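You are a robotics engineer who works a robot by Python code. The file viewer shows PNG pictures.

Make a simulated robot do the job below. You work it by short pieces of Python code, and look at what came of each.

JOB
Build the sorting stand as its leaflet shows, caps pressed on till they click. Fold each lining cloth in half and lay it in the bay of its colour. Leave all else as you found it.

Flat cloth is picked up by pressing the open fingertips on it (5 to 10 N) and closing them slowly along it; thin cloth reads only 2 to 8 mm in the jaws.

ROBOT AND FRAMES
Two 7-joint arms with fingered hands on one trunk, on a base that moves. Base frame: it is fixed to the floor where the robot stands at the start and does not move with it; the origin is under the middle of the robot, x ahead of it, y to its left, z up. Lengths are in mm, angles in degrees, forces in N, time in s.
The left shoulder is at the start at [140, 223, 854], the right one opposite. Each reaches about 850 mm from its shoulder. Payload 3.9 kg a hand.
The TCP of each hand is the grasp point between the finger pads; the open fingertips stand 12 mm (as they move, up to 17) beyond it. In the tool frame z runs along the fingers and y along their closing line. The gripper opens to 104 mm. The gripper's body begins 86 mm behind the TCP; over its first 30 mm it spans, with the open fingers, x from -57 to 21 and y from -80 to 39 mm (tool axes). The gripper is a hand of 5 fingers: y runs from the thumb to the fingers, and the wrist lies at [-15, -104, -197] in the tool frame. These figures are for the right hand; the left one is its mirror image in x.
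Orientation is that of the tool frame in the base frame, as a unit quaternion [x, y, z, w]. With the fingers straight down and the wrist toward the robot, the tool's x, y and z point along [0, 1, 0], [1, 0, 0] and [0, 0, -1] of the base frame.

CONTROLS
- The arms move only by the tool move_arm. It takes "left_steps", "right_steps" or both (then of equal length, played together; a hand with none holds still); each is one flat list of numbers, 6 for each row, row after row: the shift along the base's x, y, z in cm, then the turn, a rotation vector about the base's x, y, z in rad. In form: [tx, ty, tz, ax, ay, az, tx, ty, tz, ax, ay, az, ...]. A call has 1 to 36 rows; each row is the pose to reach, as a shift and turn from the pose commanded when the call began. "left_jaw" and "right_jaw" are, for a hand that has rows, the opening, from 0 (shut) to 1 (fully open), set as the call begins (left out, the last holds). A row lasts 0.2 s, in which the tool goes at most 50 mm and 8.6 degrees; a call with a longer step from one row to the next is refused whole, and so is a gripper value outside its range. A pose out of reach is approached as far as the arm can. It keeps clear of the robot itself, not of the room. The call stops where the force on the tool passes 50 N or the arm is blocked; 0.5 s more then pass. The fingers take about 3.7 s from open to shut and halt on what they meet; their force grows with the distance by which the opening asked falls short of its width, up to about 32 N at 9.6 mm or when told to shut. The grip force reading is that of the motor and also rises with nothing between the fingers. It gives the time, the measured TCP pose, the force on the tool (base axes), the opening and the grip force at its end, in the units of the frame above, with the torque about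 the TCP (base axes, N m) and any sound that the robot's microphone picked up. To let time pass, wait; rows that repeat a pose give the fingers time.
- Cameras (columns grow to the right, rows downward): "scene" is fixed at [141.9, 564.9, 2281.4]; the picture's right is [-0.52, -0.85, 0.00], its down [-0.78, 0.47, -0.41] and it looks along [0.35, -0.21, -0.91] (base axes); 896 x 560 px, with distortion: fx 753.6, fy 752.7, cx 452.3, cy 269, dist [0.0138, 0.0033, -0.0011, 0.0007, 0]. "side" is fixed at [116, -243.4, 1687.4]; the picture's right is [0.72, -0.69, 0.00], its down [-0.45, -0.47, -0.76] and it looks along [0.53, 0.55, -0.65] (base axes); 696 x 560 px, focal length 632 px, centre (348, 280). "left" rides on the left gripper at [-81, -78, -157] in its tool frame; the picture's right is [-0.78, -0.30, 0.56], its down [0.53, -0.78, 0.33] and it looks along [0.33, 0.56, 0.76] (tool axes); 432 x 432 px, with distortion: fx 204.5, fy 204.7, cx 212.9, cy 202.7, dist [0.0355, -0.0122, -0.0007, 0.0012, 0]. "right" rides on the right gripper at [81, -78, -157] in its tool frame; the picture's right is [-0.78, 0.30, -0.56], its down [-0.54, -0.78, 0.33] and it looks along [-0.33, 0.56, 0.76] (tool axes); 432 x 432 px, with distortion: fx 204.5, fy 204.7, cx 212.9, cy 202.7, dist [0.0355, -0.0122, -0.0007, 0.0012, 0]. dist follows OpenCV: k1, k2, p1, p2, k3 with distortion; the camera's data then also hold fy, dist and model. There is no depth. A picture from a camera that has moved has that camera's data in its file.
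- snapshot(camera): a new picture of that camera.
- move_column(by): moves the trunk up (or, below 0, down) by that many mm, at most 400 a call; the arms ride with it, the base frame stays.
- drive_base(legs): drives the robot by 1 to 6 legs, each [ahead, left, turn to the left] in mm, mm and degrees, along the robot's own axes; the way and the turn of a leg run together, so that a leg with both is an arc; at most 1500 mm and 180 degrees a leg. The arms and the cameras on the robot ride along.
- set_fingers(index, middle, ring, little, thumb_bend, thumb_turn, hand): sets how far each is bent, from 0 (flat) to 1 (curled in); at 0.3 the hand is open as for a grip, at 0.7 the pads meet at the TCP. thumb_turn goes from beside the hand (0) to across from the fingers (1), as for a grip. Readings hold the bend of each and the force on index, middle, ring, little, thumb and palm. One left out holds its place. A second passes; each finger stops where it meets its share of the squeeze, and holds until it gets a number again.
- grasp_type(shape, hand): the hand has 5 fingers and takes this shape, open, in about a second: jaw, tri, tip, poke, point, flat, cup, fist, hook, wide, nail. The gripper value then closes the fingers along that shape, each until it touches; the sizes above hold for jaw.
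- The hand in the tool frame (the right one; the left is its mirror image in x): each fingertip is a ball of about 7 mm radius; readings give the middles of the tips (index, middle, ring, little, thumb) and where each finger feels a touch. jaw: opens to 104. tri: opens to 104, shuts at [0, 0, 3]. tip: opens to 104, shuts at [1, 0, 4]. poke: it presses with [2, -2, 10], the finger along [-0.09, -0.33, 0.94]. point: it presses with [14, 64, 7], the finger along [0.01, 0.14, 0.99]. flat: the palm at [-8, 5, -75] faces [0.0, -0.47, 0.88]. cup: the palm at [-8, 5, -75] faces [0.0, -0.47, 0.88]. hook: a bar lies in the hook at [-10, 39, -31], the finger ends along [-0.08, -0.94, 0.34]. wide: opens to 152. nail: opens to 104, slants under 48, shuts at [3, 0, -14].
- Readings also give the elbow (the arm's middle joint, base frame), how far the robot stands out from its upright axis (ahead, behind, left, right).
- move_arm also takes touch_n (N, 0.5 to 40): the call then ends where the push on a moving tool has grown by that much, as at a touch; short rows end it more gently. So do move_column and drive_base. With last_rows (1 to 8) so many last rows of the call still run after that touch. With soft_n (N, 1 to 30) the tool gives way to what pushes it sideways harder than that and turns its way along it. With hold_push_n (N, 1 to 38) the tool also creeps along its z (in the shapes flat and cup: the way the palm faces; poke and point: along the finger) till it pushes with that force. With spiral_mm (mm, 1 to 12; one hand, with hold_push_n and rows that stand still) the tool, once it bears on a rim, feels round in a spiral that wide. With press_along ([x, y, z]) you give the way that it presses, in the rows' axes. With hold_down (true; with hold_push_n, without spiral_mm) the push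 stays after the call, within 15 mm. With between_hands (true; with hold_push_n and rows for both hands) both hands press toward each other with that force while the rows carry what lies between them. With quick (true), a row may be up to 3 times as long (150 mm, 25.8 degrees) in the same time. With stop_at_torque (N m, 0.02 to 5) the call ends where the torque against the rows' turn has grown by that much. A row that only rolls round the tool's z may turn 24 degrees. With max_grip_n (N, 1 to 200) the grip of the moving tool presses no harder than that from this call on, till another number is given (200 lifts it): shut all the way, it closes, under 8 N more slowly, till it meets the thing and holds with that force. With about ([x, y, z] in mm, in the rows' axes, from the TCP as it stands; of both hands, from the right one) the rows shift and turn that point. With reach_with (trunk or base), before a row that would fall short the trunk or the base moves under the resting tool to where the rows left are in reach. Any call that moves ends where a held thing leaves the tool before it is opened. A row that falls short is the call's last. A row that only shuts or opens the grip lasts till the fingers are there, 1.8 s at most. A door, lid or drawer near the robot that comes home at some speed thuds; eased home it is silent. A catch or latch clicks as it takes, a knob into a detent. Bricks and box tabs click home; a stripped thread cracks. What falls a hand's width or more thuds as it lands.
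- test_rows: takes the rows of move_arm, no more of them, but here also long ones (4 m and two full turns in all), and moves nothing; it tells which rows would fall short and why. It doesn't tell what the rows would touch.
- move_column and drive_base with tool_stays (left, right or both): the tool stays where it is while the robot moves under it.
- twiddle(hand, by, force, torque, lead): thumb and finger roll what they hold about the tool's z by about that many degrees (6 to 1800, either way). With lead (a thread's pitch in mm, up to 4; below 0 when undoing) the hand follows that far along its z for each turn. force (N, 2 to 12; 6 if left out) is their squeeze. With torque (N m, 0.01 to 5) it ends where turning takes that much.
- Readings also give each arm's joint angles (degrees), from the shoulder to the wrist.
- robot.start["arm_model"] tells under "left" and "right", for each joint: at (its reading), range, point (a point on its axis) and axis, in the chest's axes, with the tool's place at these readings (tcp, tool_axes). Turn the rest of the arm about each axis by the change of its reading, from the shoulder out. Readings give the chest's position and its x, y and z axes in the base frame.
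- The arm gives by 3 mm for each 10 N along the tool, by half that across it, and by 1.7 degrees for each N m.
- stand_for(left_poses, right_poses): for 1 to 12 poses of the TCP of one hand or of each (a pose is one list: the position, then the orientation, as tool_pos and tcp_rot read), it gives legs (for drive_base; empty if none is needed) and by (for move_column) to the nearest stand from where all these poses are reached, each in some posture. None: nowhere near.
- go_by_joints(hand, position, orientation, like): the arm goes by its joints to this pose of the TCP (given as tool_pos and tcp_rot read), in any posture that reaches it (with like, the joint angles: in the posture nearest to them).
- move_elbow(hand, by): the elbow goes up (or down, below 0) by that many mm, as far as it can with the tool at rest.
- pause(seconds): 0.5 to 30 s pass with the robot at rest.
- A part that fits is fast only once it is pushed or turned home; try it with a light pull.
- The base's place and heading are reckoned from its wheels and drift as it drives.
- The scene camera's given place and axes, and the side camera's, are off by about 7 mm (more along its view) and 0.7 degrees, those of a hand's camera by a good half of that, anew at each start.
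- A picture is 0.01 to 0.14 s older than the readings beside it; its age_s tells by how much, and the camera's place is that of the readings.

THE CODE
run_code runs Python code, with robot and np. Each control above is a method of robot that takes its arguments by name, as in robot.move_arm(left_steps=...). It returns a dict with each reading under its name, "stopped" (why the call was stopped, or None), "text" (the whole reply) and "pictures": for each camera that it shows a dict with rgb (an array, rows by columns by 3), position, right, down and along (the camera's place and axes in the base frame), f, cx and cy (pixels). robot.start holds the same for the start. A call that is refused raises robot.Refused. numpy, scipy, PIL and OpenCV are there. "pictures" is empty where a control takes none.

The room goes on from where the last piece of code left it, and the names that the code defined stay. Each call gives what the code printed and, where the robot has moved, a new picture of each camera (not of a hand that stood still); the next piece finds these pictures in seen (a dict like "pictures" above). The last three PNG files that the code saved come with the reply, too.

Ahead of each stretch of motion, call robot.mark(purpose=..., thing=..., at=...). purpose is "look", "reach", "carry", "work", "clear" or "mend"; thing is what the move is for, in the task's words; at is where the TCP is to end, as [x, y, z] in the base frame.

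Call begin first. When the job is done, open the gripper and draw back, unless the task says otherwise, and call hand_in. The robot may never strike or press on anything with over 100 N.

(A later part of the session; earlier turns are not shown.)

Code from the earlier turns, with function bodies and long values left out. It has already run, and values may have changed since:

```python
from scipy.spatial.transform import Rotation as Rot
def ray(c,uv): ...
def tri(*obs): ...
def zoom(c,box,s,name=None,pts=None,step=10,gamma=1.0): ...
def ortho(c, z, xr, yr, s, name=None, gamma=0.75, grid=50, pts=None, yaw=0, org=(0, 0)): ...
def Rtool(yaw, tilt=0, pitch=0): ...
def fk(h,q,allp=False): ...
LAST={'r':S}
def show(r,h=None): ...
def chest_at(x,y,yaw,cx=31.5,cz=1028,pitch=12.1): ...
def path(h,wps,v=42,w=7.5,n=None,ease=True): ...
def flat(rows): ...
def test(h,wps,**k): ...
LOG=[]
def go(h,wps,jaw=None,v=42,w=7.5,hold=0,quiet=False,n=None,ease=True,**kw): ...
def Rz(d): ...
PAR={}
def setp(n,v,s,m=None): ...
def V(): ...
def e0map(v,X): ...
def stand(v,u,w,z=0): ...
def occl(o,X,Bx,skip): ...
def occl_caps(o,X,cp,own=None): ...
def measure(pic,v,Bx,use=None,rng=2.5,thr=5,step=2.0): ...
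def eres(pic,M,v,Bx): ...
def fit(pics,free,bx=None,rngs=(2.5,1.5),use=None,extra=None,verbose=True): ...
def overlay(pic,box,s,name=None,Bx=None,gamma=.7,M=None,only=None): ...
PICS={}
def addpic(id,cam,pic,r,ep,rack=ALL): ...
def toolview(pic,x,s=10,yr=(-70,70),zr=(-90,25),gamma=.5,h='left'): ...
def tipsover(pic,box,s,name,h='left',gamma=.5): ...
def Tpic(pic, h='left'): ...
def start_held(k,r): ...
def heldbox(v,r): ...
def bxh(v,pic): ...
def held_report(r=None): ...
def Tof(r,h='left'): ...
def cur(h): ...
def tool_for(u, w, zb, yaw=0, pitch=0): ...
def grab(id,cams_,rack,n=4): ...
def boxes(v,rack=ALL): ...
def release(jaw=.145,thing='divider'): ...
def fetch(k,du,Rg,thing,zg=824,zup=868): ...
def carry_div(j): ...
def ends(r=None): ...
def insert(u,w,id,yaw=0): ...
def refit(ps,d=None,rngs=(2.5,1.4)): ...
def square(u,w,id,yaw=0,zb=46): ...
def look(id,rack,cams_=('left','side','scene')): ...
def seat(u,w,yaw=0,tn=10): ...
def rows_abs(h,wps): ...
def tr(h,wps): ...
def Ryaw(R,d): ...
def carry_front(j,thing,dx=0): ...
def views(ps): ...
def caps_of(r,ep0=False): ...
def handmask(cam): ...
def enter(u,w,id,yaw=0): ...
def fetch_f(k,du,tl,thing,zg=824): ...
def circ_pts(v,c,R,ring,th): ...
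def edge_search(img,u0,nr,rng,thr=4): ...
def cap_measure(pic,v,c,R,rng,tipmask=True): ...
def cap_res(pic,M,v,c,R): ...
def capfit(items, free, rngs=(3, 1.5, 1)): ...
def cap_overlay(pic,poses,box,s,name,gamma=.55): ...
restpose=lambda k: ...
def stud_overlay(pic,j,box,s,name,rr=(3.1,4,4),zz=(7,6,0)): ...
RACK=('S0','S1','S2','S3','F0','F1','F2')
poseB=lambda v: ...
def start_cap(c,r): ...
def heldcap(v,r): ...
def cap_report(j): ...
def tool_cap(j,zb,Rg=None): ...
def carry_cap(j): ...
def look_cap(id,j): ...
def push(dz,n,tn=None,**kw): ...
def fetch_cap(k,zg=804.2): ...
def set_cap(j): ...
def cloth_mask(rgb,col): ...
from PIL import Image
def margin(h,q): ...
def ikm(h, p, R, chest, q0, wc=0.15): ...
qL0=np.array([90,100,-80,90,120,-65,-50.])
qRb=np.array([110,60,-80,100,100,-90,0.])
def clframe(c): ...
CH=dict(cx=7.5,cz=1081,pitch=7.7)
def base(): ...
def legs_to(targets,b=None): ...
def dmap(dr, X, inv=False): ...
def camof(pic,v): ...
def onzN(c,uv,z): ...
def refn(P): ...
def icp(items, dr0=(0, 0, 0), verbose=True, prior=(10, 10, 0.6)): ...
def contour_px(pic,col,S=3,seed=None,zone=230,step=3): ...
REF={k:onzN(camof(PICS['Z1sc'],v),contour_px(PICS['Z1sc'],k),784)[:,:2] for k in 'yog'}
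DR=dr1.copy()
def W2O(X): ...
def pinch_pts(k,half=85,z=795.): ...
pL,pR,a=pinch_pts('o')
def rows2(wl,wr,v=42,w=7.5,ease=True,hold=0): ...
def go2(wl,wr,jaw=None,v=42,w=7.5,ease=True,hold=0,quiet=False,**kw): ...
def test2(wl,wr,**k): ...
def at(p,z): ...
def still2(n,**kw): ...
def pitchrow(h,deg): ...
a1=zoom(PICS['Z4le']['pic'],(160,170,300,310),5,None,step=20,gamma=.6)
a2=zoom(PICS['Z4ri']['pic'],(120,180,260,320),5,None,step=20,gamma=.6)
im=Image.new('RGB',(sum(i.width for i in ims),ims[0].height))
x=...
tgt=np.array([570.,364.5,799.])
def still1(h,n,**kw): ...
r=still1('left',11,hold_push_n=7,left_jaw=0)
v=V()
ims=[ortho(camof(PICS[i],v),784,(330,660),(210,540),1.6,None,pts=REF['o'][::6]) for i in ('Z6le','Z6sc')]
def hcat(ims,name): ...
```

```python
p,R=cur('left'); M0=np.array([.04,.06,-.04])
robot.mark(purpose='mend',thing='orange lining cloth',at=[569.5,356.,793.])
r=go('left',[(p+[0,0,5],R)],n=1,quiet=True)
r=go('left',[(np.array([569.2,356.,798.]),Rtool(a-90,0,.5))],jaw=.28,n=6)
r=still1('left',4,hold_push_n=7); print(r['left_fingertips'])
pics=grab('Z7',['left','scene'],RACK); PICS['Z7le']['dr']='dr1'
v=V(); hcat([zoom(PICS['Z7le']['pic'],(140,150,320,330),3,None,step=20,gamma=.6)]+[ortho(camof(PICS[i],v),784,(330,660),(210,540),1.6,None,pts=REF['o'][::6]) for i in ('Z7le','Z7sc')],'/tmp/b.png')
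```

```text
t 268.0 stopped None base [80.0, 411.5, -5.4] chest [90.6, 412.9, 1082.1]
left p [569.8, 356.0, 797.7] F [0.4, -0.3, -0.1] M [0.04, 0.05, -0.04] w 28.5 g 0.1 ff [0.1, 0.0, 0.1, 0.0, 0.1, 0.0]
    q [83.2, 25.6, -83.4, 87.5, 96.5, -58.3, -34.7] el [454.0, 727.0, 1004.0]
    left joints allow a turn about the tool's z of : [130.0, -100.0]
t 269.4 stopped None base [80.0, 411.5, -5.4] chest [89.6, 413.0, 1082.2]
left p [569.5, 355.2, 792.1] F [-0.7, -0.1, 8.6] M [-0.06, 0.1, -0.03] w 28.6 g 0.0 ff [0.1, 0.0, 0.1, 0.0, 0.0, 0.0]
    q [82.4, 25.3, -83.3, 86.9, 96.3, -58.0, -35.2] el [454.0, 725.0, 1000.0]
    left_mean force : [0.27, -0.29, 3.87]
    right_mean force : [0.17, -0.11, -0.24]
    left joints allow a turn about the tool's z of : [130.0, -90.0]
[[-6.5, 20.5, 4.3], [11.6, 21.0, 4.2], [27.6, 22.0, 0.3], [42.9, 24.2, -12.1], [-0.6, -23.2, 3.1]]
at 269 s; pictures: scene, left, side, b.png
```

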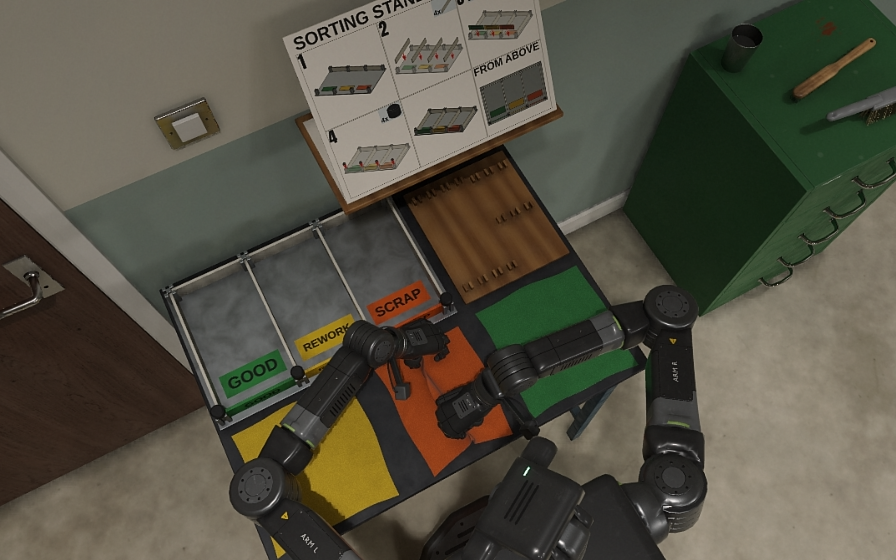

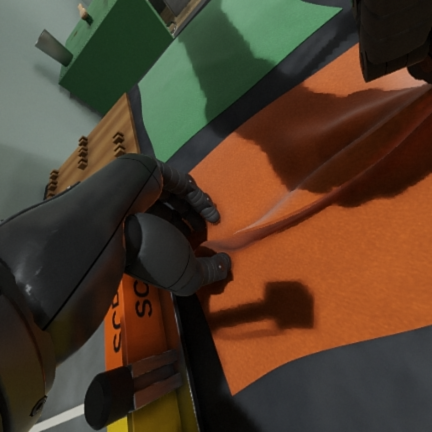

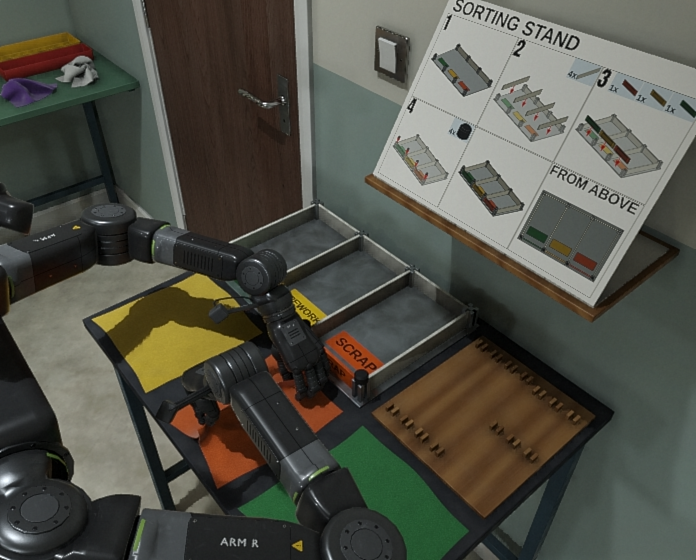

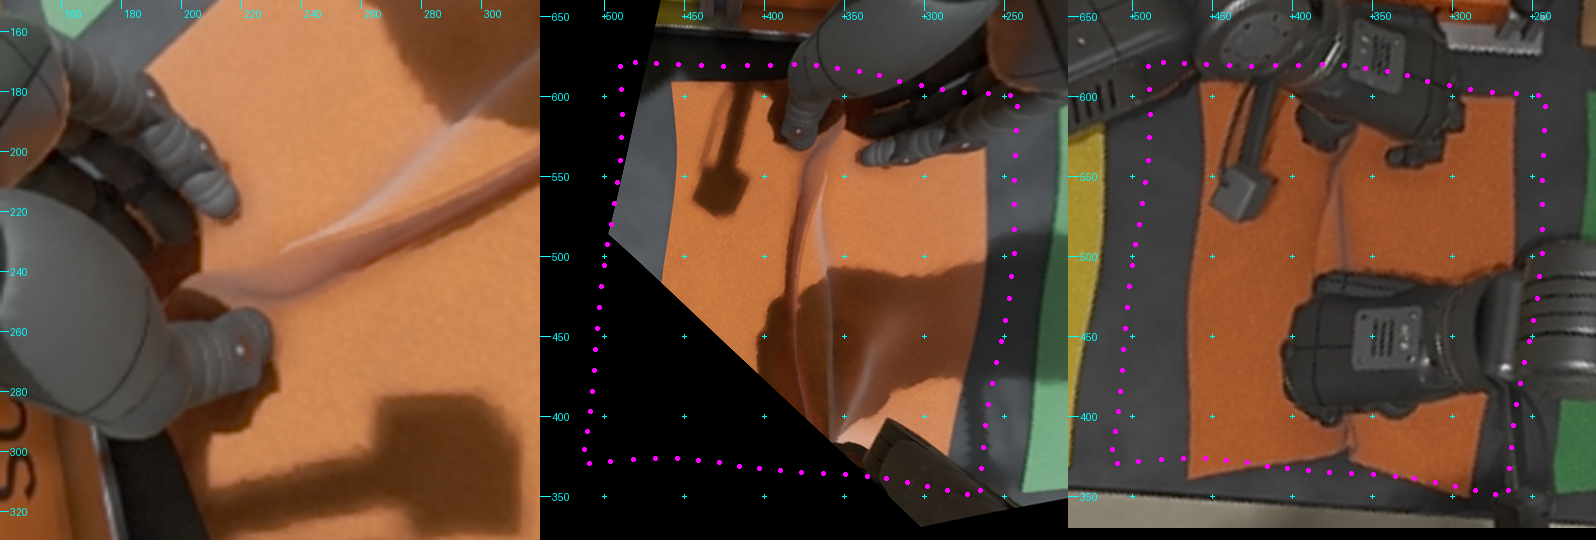

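```python
n=8; A=np.zeros((n,6)); A[:,1]=np.minimum(np.arange(1,n+1)/5,1)*.6
r=robot.move_arm(left_steps=flat(A),left_jaw=0,hold_push_n=7); LOG.append(r); show(r,'left'); print(r['left_fingertips'])
pics=grab('Z8',['left','scene'],RACK); PICS['Z8le']['dr']='dr1'
v=V(); hcat([zoom(PICS['Z8le']['pic'],(140,150,320,330),3,None,step=20,gamma=.6)]+[ortho(camof(PICS[i],v),784,(330,660),(210,540),1.6,None,pts=REF['o'][::6]) for i in ('Z8le','Z8sc')],'/tmp/b.png')
```

```text
t 271.4 stopped None base [80.0, 411.6, -5.4] chest [89.9, 412.7, 1082.1]
left p [569.8, 359.8, 792.7] F [0.4, -3.1, 6.4] M [-0.01, -0.01, -0.07] w 1.8 g 15.3 ff [0.1, 0.0, 0.0, 0.0, 0.0, 0.0]
    q [82.3, 26.1, -83.1, 87.4, 96.4, -58.2, -35.6] el [452.0, 730.0, 1000.0]
    left_mean force : [-0.13, -3.17, 6.65]
    right_mean force : [0.12, -0.04, -0.27]
    left joints allow a turn about the tool's z of : [130.0, -90.0]
[[-6.2, 15.6, 3.6], [10.1, 9.5, 4.0], [28.7, 7.2, 0.9], [42.7, 9.2, -12.1], [-1.2, -0.1, 2.0]]
at 272 s; pictures: scene, left, side, b.png
```

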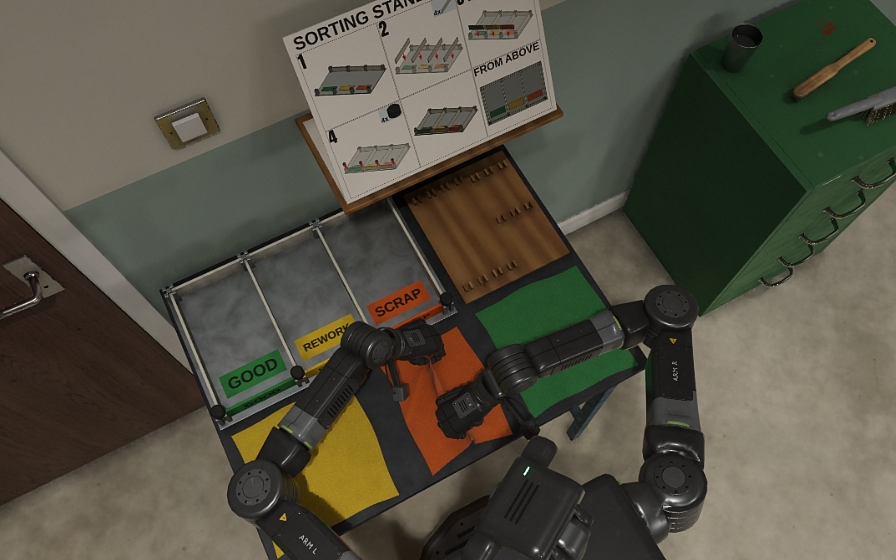

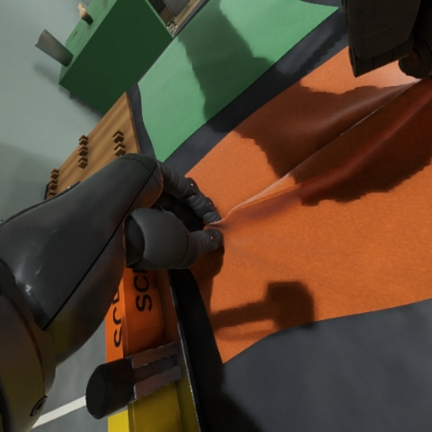

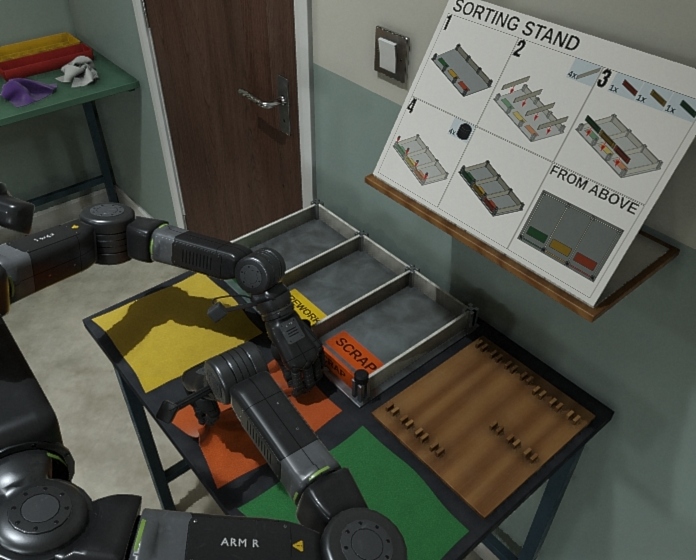

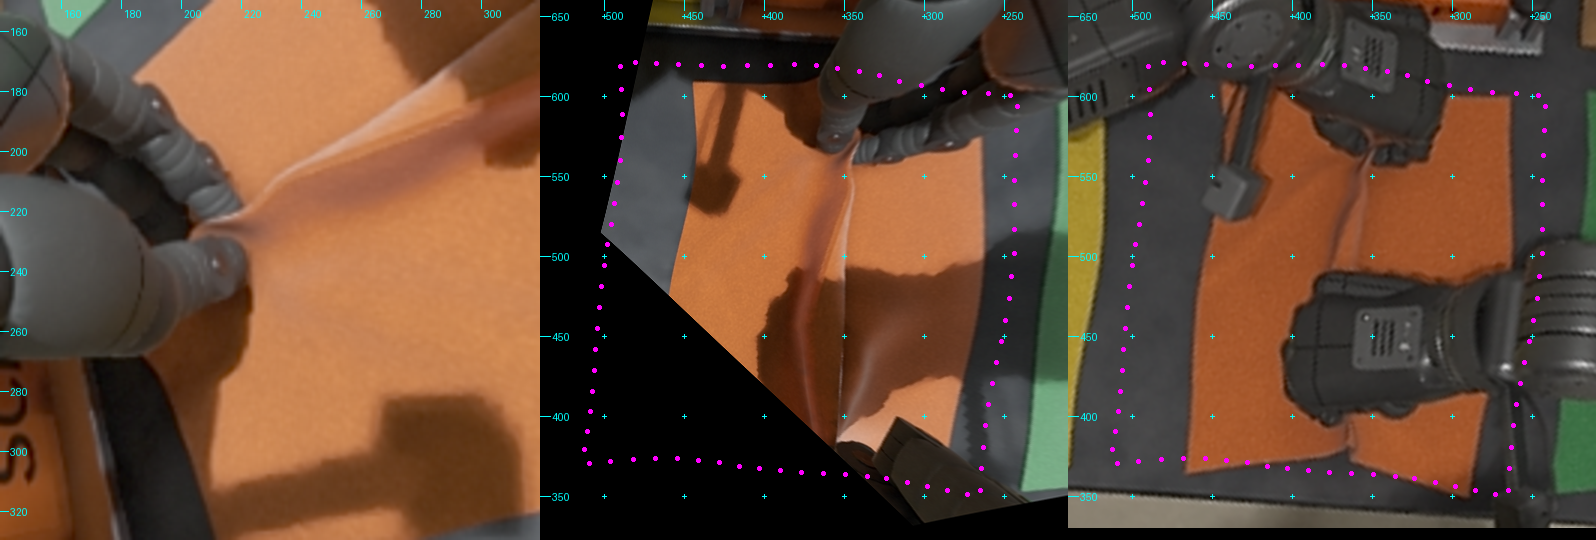

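```python
pl,Rl=cur('left'); pr,Rr=cur('right')
robot.mark(purpose='work',thing='orange lining cloth',at=[float(pl[0]),float(pl[1]),945.])
zs=np.array([4,11,20,30,42,56,72,88,104,119,132,143,150,153.])
A=np.zeros((len(zs),6)); A[:,2]=zs/10; B=np.zeros_like(A); B[:,2]=np.maximum(0,zs-40.5)/10
r=robot.move_arm(left_steps=flat(A),right_steps=flat(B)); LOG.append(r); show(r); print(r['left_fingertips'],r['right_fingertips'])
pics=grab('Z9',['left','right','scene','side'],RACK)
zoom(PICS['Z9si']['pic'],(100,230,420,520),3,'/tmp/a.png',step=20,gamma=.7);
```

```text
t 274.8 stopped None base [80.0, 411.5, -5.4] chest [90.4, 413.1, 1082.9]
left p [569.8, 362.4, 942.5] F [0.2, -0.4, -0.5] M [0.05, 0.04, -0.02] w 1.3 g 15.1 ff [0.0, 0.1, 0.0, 0.1, 0.1, 0.0]
    q [95.5, 25.7, -75.4, 88.6, 104.5, -71.5, -28.5] el [463.0, 727.0, 1073.0]
right p [403.6, 381.8, 944.5] F [-0.1, -0.2, -0.2] M [0.06, -0.03, 0.0] w 0.0 g 20.5 ff [0.1, 0.1, 0.0, 0.0, 0.1, 0.0]
    q [92.2, 36.3, -70.9, 126.9, 95.8, -67.1, 0.6] el [363.0, -16.0, 1059.0]
    left joints allow a turn about the tool's z of : [120.0, -110.0]
    right joints allow a turn about the tool's z of : [190.0, -180.0]
[[-6.0, 14.9, 3.7], [11.0, 8.9, 5.3], [28.7, 7.2, 0.9], [42.7, 9.2, -12.1], [-1.2, -0.1, 2.0]] [[10.2, -2.9, 2.7], [-10.2, -9.7, -1.0], [-25.0, -5.3, -65.3], [-37.2, -4.5, -69.4], [0.8, -11.3, 1.1]]
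at 276 s; pictures: scene, right, left, side, a.png
```

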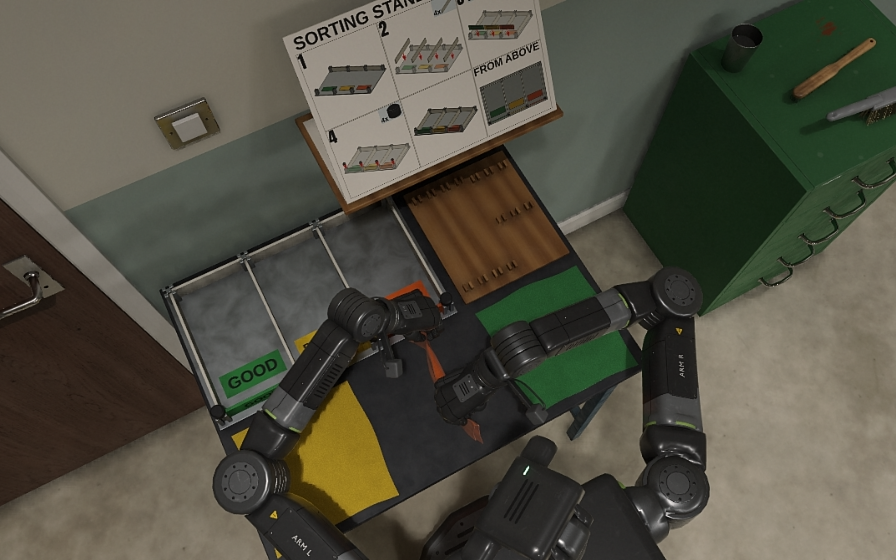

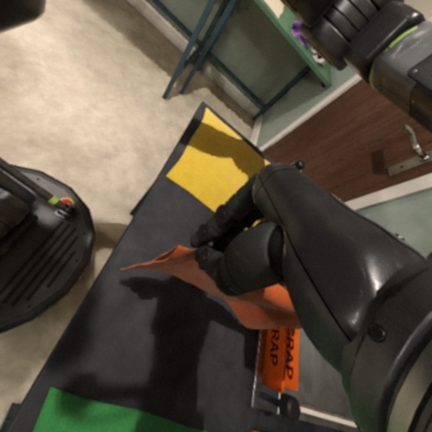

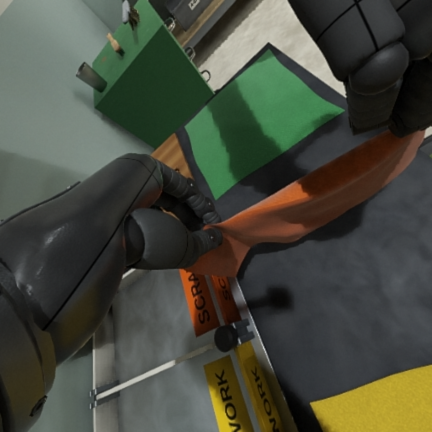

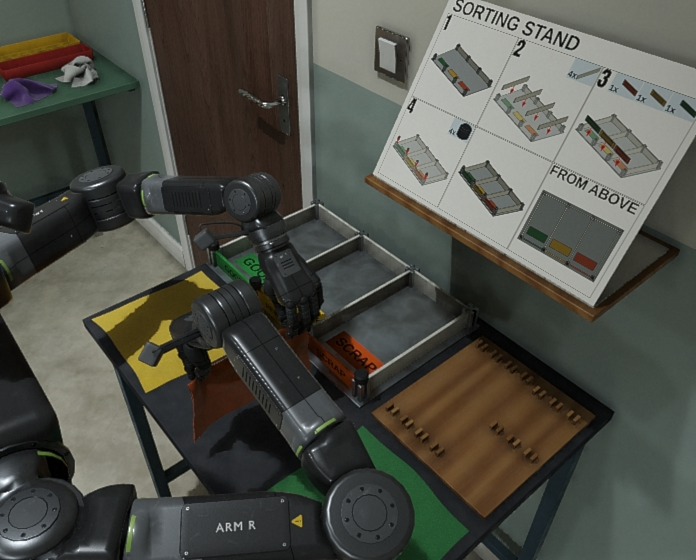

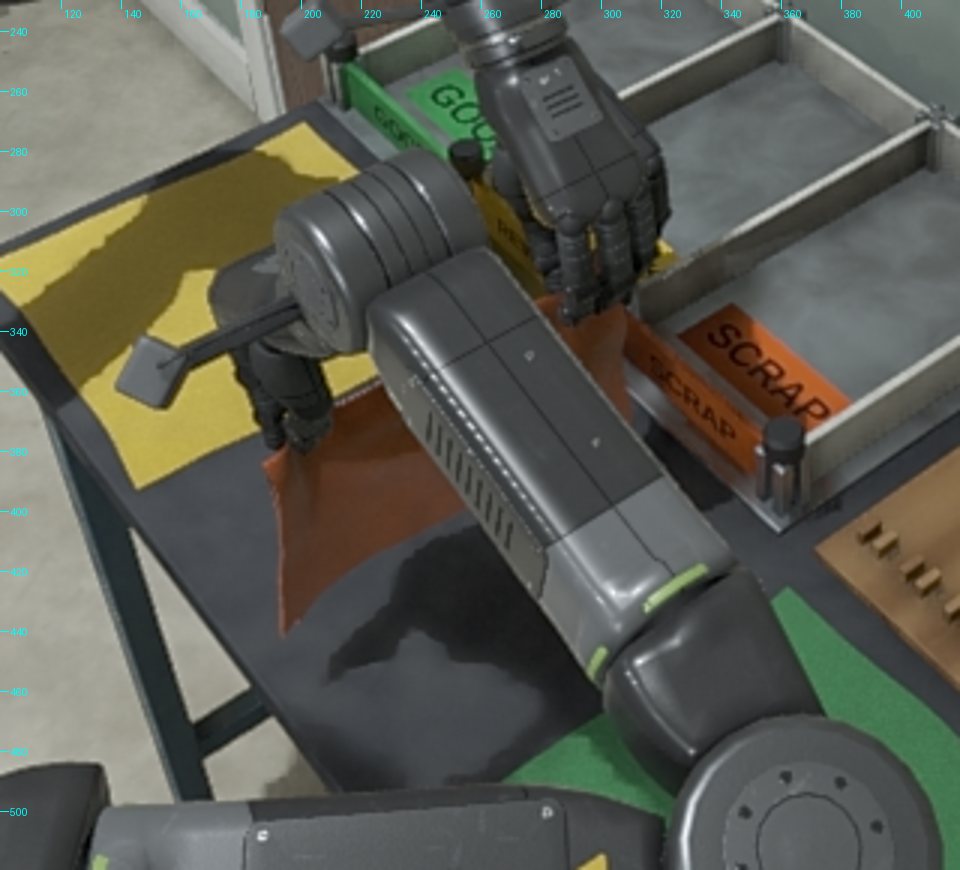

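```python
for i in ('Z9le','Z9ri'): PICS[i]['dr']='dr1'
v=V()
hcat([zoom(PICS['Z9le']['pic'],(170,110,432,300),3,None,step=20,gamma=.6),zoom(PICS['Z9ri']['pic'],(100,210,320,350),3.5,None,step=20,gamma=.6)],'/tmp/a.png')
zoom(PICS['Z9sc']['pic'],(400,310,520,460),5,'/tmp/b.png',step=10,gamma=.6)
cs={k:camof(PICS['Z9'+k],v) for k in ('le','ri','sc','si')}
def onplane(c,uv,p0,n):
    d=ray(c,uv); return c['position']+d*((p0-c['position'])@n)/(d@n)
p0=np.array([403,375,0.]); n=np.array([.125,.992,0])
for k,uv in (('si',(194,441)),('si',(187,384)),('si',(215,418)),('si',(255,401)),('ri',(121,269)),('ri',(247,328)),('le',(237,277)),('le',(250,246)),('le',(300,240)),('le',(350,208)),('le',(410,165))): print(k,uv,onplane(cs[k],uv,p0,n))
```

```text
si (194, 441) [368.4  379.36 800.09]
si (187, 384) [379.07 378.02 938.22]
si (215, 418) [411.28 373.96 828.26]
si (255, 401) [486.84 364.44 816.29]
ri (121, 269) [378.65 378.07 697.67]
ri (247, 328) [639.12 345.25 745.81]
le (237, 277) [660.76 342.52 719.95]
le (250, 246) [570.74 353.86 846.69]
le (300, 240) [521.82 360.03 766.79]
le (350, 208) [448.72 369.24 803.48]
le (410, 165) [392.05 376.38 846.11]
at 276 s; pictures: a.png, b.png
```

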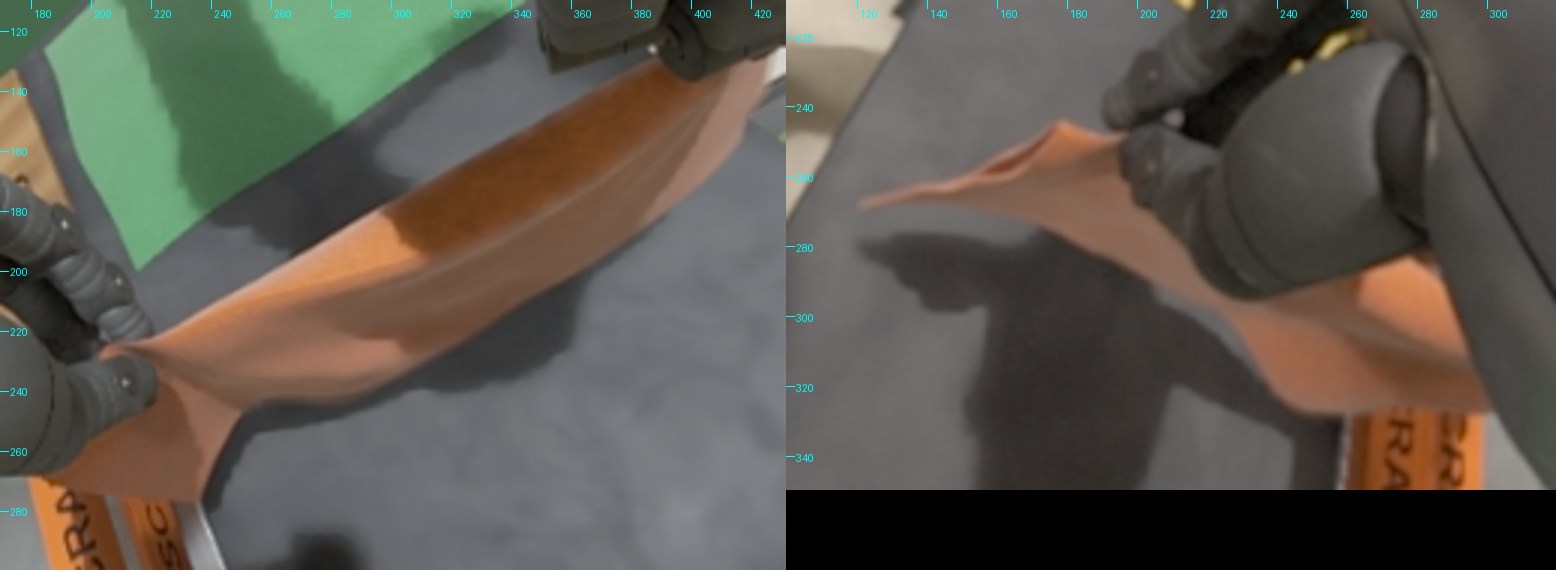

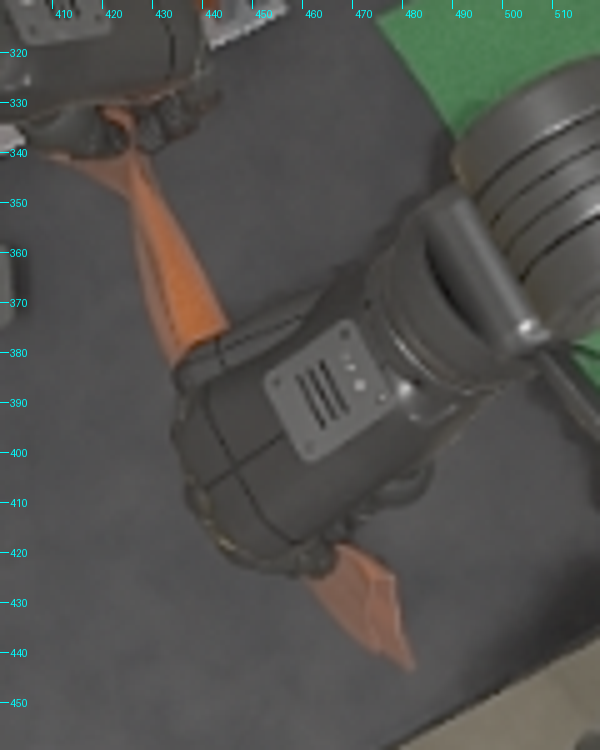

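```python
print('near bottom',tri((cs['si'],(194,441)),(cs['sc'],(481.5,443)),(cs['ri'],(121,269))))
print('near top',tri((cs['si'],(187,384)),(cs['sc'],(477.5,424)),(cs['ri'],(178,244))))
print('far bottom L',tri((cs['le'],(236,277)),(cs['sc'],(409,340.5))))
# base outline from the right camera picture (two heights)
for z in (120,200,260):
    X=onzN(cs['ri'],[(0,163),(40,178),(70,200),(88,226),(93,250),(86,275),(62,302),(30,321),(0,333)],z)
    b=base(); print(z,np.round((W2O(X)[:,:2]-b[:2])@Rz(b[2])[:2,:2]).tolist())
c1=camof({**PICS['Z2ri'],'dr':'dr1'},v)
print(tri((cs['ri'],(66,203)),(c1,(69,183))))
```

```text
near bottom (array([359.2 , 357.62, 830.23]), [array([0. , 0.4]), array([ 0.3, -0.3]), array([ 0.6, -1. ])])
near top (array([372.25, 364.63, 955.67]), [array([-0.7, -0.2]), array([-0.3,  0.1]), array([-0.1,  1.9])])
far bottom L (array([609.68, 372.52, 836.55]), [array([ 0.7, -1.7]), array([-1.1, -0.4])])
120 [[-202.0, 255.0], [-77.0, 277.0], [56.0, 255.0], [172.0, 193.0], [243.0, 117.0], [274.0, 25.0], [258.0, -80.0], [209.0, -157.0], [160.0, -206.0]]
200 [[-165.0, 228.0], [-51.0, 248.0], [71.0, 228.0], [178.0, 171.0], [243.0, 101.0], [272.0, 17.0], [257.0, -80.0], [212.0, -150.0], [167.0, -195.0]]
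260 [[-137.0, 207.0], [-31.0, 226.0], [83.0, 207.0], [183.0, 155.0], [243.0, 89.0], [271.0, 11.0], [256.0, -80.0], [215.0, -145.0], [173.0, -188.0]]
(array([171.27, 604.8 , 232.41]), [array([0.1, 0. ]), array([-0.1, -0. ])])
at 276 s; pictures: none, as the robot has not moved
```

```python
def T2(b_from,b_to,p,R):
    # pose that rides with the base from b_from to b_to
    dth=b_to[2]-b_from[2]; q=Rz(dth)@(np.array(p)-[b_from[0],b_from[1],0])+[b_to[0],b_to[1],0]
    return q,Rot.from_euler('z',dth,degrees=True)*R
def bay_pose(w,z,uL=231.5,uR=64.5,offL=6,offR=8,tL=10,tR=15):
    v=V(); ya=v['st'][2]-DR[2]
    a_=W2O(at(stand(v,uL,w+offL),z)); b_=W2O(at(stand(v,uR,w+offR),z))
    return (a_,Rtool(ya-90,tL)),(b_,Rtool(ya+90,-tR))
bF=np.array([238,372,-4.]); b0=base()
PL,PR=bay_pose(148,968)
cl=T2(bF,b0,*PL); cr=T2(bF,b0,*PR); print(cl[0],cr[0],np.linalg.norm(cl[0]-cr[0]),np.linalg.norm(cur('left')[0]-cur('right')[0]))
pl,Rl=cur('left'); pr,Rr=cur('right')
def mid(p,R,q,Q,f,z): return at(p+(q-p)*f,z),Rot.from_rotvec((Q*R.inv()).as_rotvec()*f)*R
wl=[mid(pl,Rl,*cl,.15,962),cl]; wr=[mid(pr,Rr,*cr,.15,963),cr]
test2(wl,wr,v=22)
seq=[bay_pose(148,968),bay_pose(148,912),bay_pose(100,865),bay_pose(46,812)]
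t=robot.test_rows(left_steps=flat(rows_abs('left',[T2(bF,b0,*s[0]) for s in seq])),right_steps=flat(rows_abs('right',[T2(bF,b0,*s[1]) for s in seq]))); print(t['text'][:300])
ch=chest_at(*bF,**CH)
for s in seq:
    A=ikm('left',*s[0],ch,qL0); B=ikm('right',*s[1],ch,qRb); print(np.round(A[0]),round(A[1],1),np.round(A[2][5]),np.round(B[0]),round(B[1],1),np.round(B[2][5]),np.round(B[2][3]))
```

```text
[729.92 421.07 968.  ] [563.84 438.72 968.  ] 167.01197561851677 167.34037169792583
10 rows: every row is in reach
left fingertips at the last pose, as now bent (base frame): [[723.0, 406.0, 963.0], [740.0, 411.0, 964.0], [756.0, 411.0, 972.0], [768.0, 408.0, 986.0], [729.0, 421.0, 965.0]]
right fingertips at the last pose, as now bent (base frame): [[554.0, 437.0, 963.0], [572.0, 428.0, 971.0], [571.0, 433.0, 1037.0], [581.0, 432.0, 1045.0], [563.0, 428.0, 967.0]]
every row is in reach
left fingertips at the last pose, as now bent (base frame): [[713.0, 305.0, 807.0], [731.0, 309.0, 808.0], [747.0, 310.0, 816.0], [758.0, 307.0, 830.0], [719.0, 319.0, 809.0]]
right fingertips at the last pose, as now bent (base frame): [[545.0, 335.0, 807.0], [563.0, 327.0, 81
[103.  18. -83.  48. 116. -74. -65.] 0.0 [ 875.  503. 1165.] [101.  20. -78.  96.  90. -63. -17.] 0.0 [ 677.  309. 1162.] [ 574.   32. 1097.]
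[ 98.  20. -84.  51. 115. -69. -66.] 0.0 [ 875.  503. 1109.] [ 95.  20. -81.  98.  84. -59. -17.] 0.0 [ 677.  309. 1106.] [ 573.   28. 1062.]
[ 94.  14. -85.  49. 113. -64. -65.] 0.0 [ 872.  455. 1062.] [ 90.  29. -83. 103.  82. -55. -21.] 0.0 [ 674.  261. 1059.] [ 550.  -15. 1038.]
[ 90.   5. -88.  40. 113. -58. -67.] 0.0 [ 868.  401. 1009.] [ 85.  37. -86. 105.  82. -50. -28.] 0.0 [ 670.  208. 1006.] [ 519.  -55. 1016.]
at 276 s; pictures: scene, side
```

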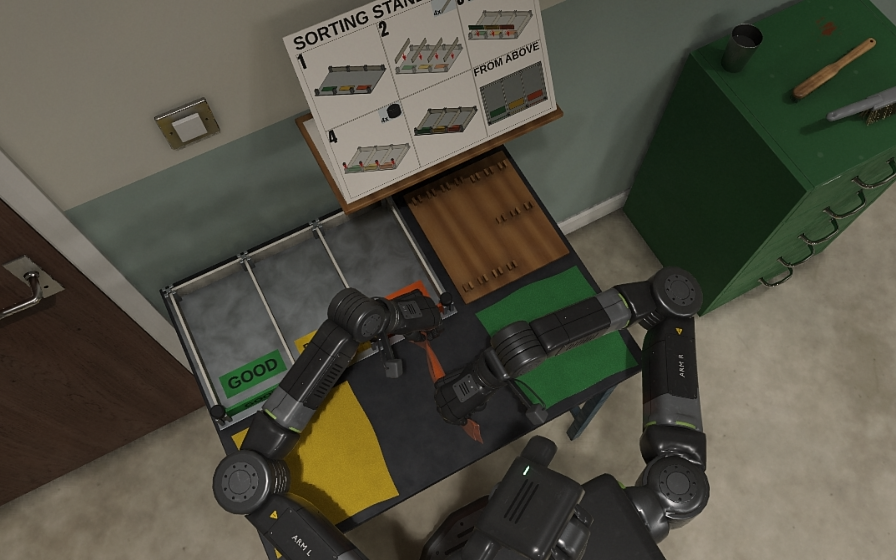

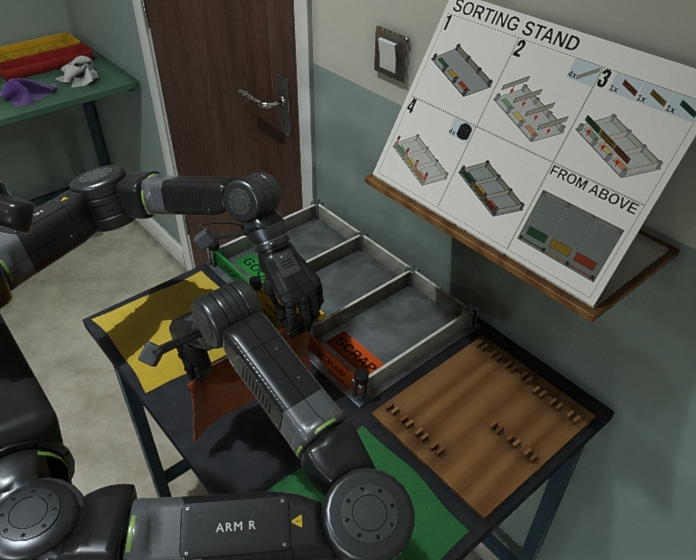

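```python
robot.mark(purpose='carry',thing='orange lining cloth',at=[float(x) for x in bay_pose(46,812)[0][0]])
r=go2(wl,wr,v=22)
if not r['stopped']:
    r=robot.drive_base(legs=legs_to([bF])); show(r)
pics=grab('Y0',['left','right','scene','side'],RACK)
```

```text
t 278.7 stopped None base [80.0, 411.5, -5.4] chest [91.3, 413.6, 1082.3]
left p [729.5, 421.1, 967.9] F [-0.1, -0.6, -0.2] M [0.09, -0.01, 0.0] w 1.3 g 14.9 ff [0.0, 0.1, 0.0, 0.1, 0.0, 0.0]
    q [98.9, 18.9, -72.1, 52.1, 106.1, -77.2, -60.9] el [472.0, 690.0, 1091.0]
right p [563.8, 439.6, 967.4] F [0.1, -0.4, -0.5] M [0.1, 0.0, 0.03] w 0.0 g 19.7 ff [0.0, 0.0, 0.1, 0.1, 0.0, 0.0]
    q [97.4, 19.7, -74.2, 98.2, 86.6, -66.3, -16.0] el [411.0, 66.0, 1082.0]
    left joints allow a turn about the tool's z of : [20.0, -180.0]
    right joints allow a turn about the tool's z of : [180.0, -150.0]
t 281.0 stopped None base [233.3, 378.8, -4.3] chest [246.2, 374.6, 1082.3]
left p [884.2, 398.6, 967.7] F [0.2, -0.4, -0.2] M [0.05, 0.03, -0.03] w 1.3 g 14.8 ff [0.0, 0.1, 0.1, 0.0, 0.1, 0.0]
    q [99.0, 18.8, -72.1, 51.8, 106.1, -77.4, -61.0] el [620.0, 659.0, 1091.0]
right p [717.5, 412.9, 967.8] F [-0.1, 0.0, -0.2] M [0.03, -0.01, 0.01] w 0.0 g 20.0 ff [0.1, 0.0, 0.0, 0.1, 0.0, 0.0]
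    q [97.4, 19.7, -74.2, 98.2, 86.6, -66.4, -15.9] el [575.0, 35.0, 1082.0]
at 282 s; pictures: scene, right, left, side
```

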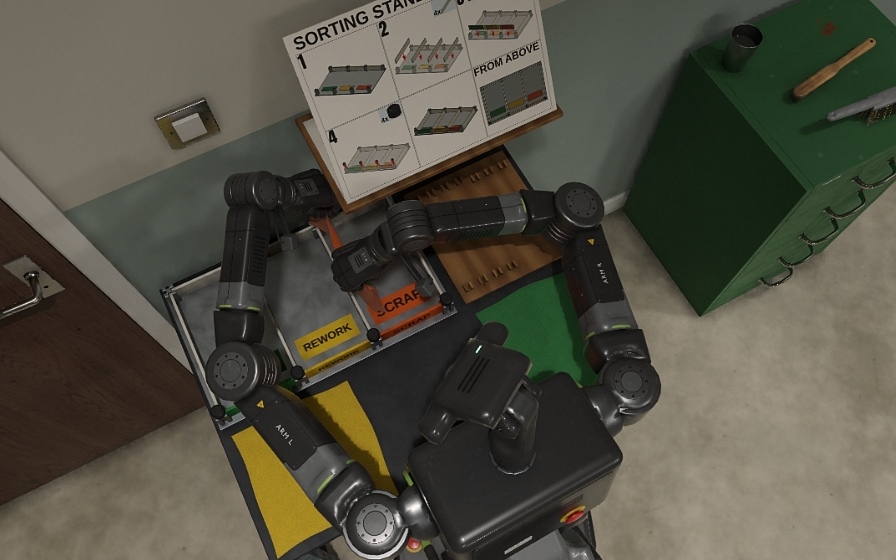

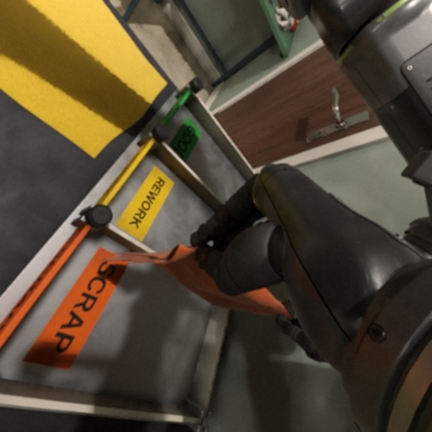

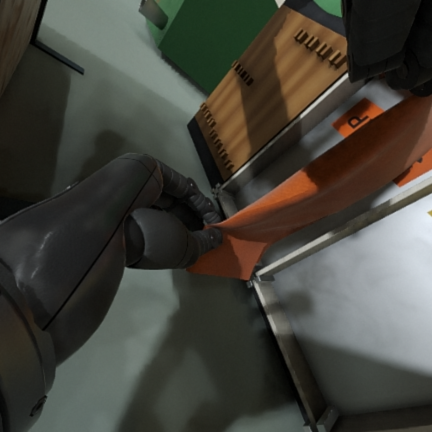

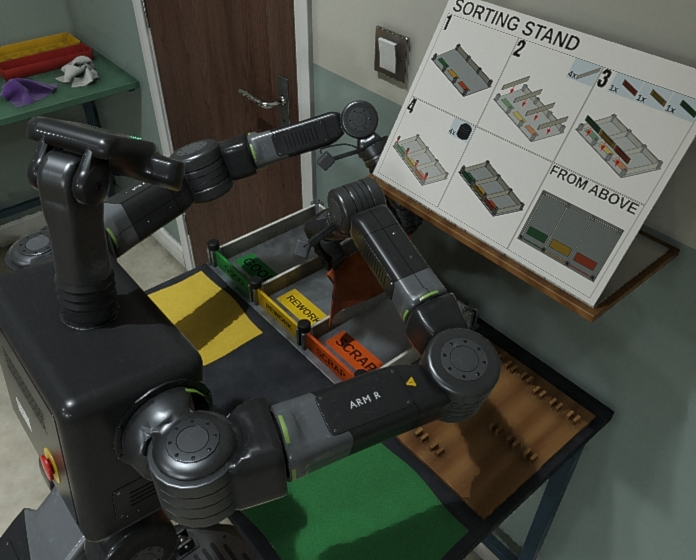

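```python
def reg(id,cams=('le','ri'),rngs=(4,2.5,1.5)):
    global DR
    k='dr_'+id; setp(k,DR.copy(),[8,8,.5])
    ps=[PICS[id+c] for c in cams]
    for p in ps: p['dr']=k
    fit(ps,[k]+['n_'+p['id'] for p in ps],rngs=rngs)
    DR=np.array(PAR[k][0]).copy(); return DR
print(reg('Y0'))
hcat([overlay(PICS['Y0le'],(150,80,432,432),2.2),overlay(PICS['Y0ri'],(0,80,300,432),2.2)],'/tmp/a.png')
def suw(X):
    s=V()['st']; return (np.asarray(X)-[s[0],s[1],0])@Rz(s[2])
hcat([zoom(PICS['Y0si']['pic'],(290,220,420,350),5,None,gamma=.6),zoom(PICS['Y0sc']['pic'],(290,190,420,320),5,None,gamma=.6)],'/tmp/b.png')
```

```text
Y0le 383 med|e| 0.16; Y0ri 613 med|e| 0.26; 
dr_Y0 [-0.1   1.73 -0.01] +- [0.37 0.4  0.05]
n_Y0le [ 0.17 -0.21 -0.38 -0.06 -0.07  0.01] +- [0.29 0.34 0.27 0.05 0.05 0.05]
n_Y0ri [ 0.15  0.35  0.23  0.01 -0.01  0.03] +- [0.31 0.34 0.29 0.05 0.05 0.05]
[-0.1   1.73 -0.01]
at 282 s; pictures: a.png, b.png
```

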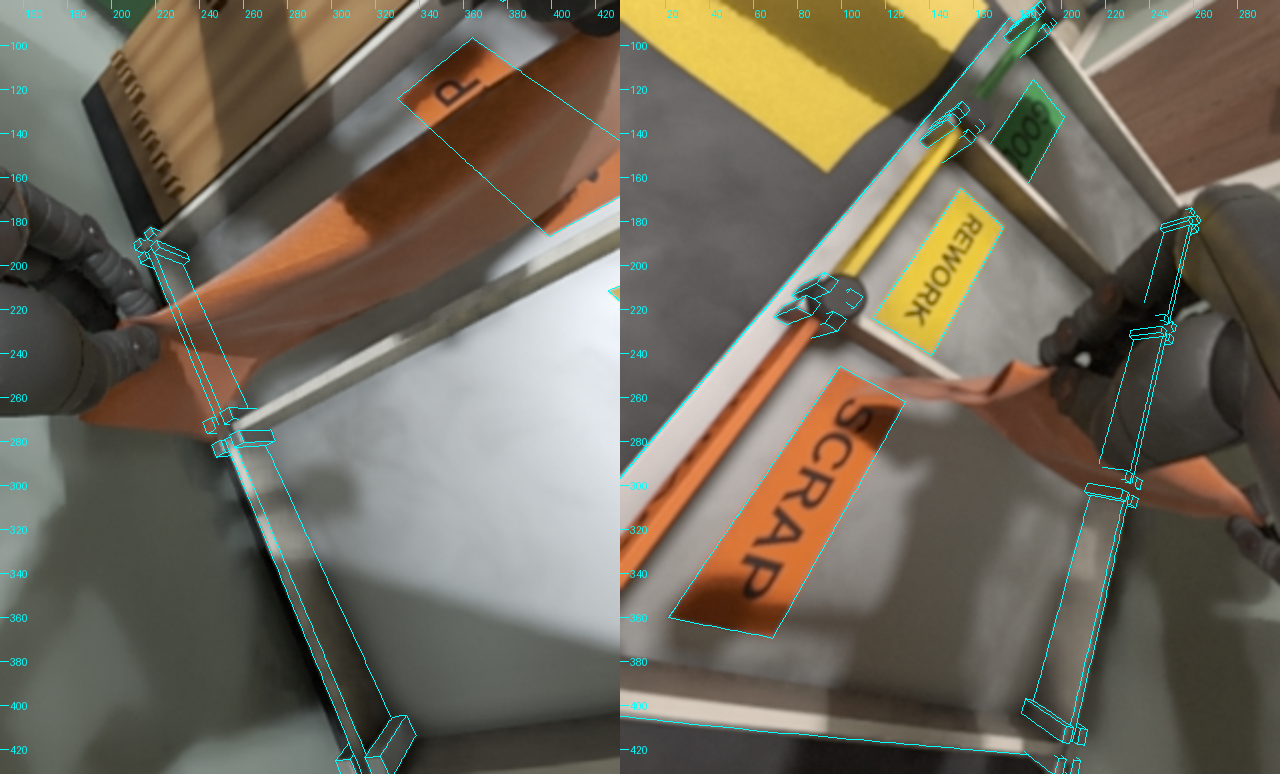

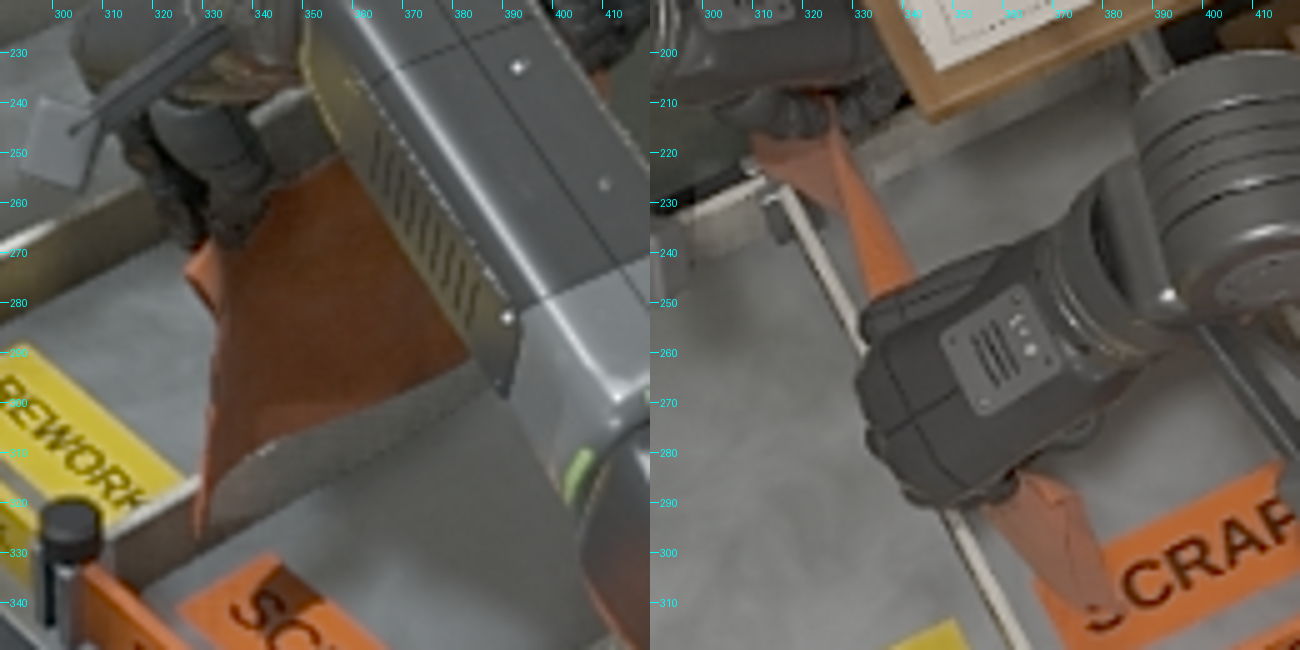

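```python
v=V(); cs={k:camof(PICS['Y0'+k],v) for k in ('le','ri','sc','si')}
for nm,o in (('near bottom',[('si',(329,327)),('sc',(383,314)),('ri',(106,255))]),('near top',[('si',(326.5,272.5)),('sc',(375,289)),('ri',(179,244))]),('far bottom',[('le',(250,279)),('sc',(310,221))])):
    X,e=tri(*[(cs[k],uv) for k,uv in o]); print(nm,suw(X),e)
for h in ('left','right'): print(h,suw(dmap(DR,cur(h)[0])))
```

```text
near bottom [ 30.9  129.58 845.07] [array([-0.8,  0.1]), array([-0.7, -0.6]), array([-1.1,  1.1])]
near top [ 30.52 133.89 978.16] [array([-0.8, -0.2]), array([-0.4,  0.2]), array([-0.5,  2.9])]
far bottom [291.87 172.49 843.77] [array([-2.2,  1.6]), array([1.1, 1.4])]
left [230.  155.  967.7]
right [ 62.72 157.9  967.8 ]
at 282 s; pictures: none, as the robot has not moved
```

```python
def bp(wL,wR,z,uL=222,uR=55,**k):
    return bay_pose(wL,z,uL,uR,**k)[0],bay_pose(wR,z,uL,uR,**k)[1]
seq=[bp(146,160,935),bp(142,154,912),bp(119,127,893),bp(82,86,853),bp(47,47,813)]
robot.mark(purpose='carry',thing='orange lining cloth',at=[float(x) for x in seq[-1][0][0]])
r=go2([s[0] for s in seq],[s[1] for s in seq],v=14)
pics=grab('Y1',['left','right','scene','side'],RACK)
for c in ('le','ri'): PICS['Y1'+c]['dr']='dr_Y0'
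v=V(); s=v['st']
def bayview(ids,w0,name='/tmp/b.png',z=791,sc=1.7):
    v=V(); s=v['st']
    hcat([ortho(camof(PICS[i],v),z,(-20,312),(w0-25,w0+191),sc,None,yaw=np.radians(s[2]),org=s[:2],gamma=.6) for i in ids],name)
bayview(['Y1le','Y1ri','Y1sc','Y1si'],0)
```

```text
t 286.1 stopped None base [233.3, 378.8, -4.3] chest [246.4, 373.5, 1081.8]
left p [869.4, 296.2, 812.6] F [0.2, -0.3, -0.3] M [0.04, 0.03, -0.02] w 1.3 g 15.4 ff [0.1, 0.0, 0.1, 0.0, 0.1, 0.0]
    q [85.5, 7.4, -76.1, 48.1, 98.4, -61.5, -60.7] el [620.0, 595.0, 1013.0]
right p [702.9, 309.2, 812.5] F [0.1, -0.2, -0.1] M [0.07, 0.0, 0.03] w 0.0 g 19.8 ff [0.0, 0.0, 0.0, 0.0, 0.0, 0.0]
    q [80.3, 38.6, -80.9, 108.9, 78.3, -53.0, -26.7] el [511.0, -57.0, 1000.0]
    left joints allow a turn about the tool's z of : [20.0, -160.0]
    right joints allow a turn about the tool's z of : [110.0, -170.0]
at 286 s; pictures: scene, right, left, side, b.png
```

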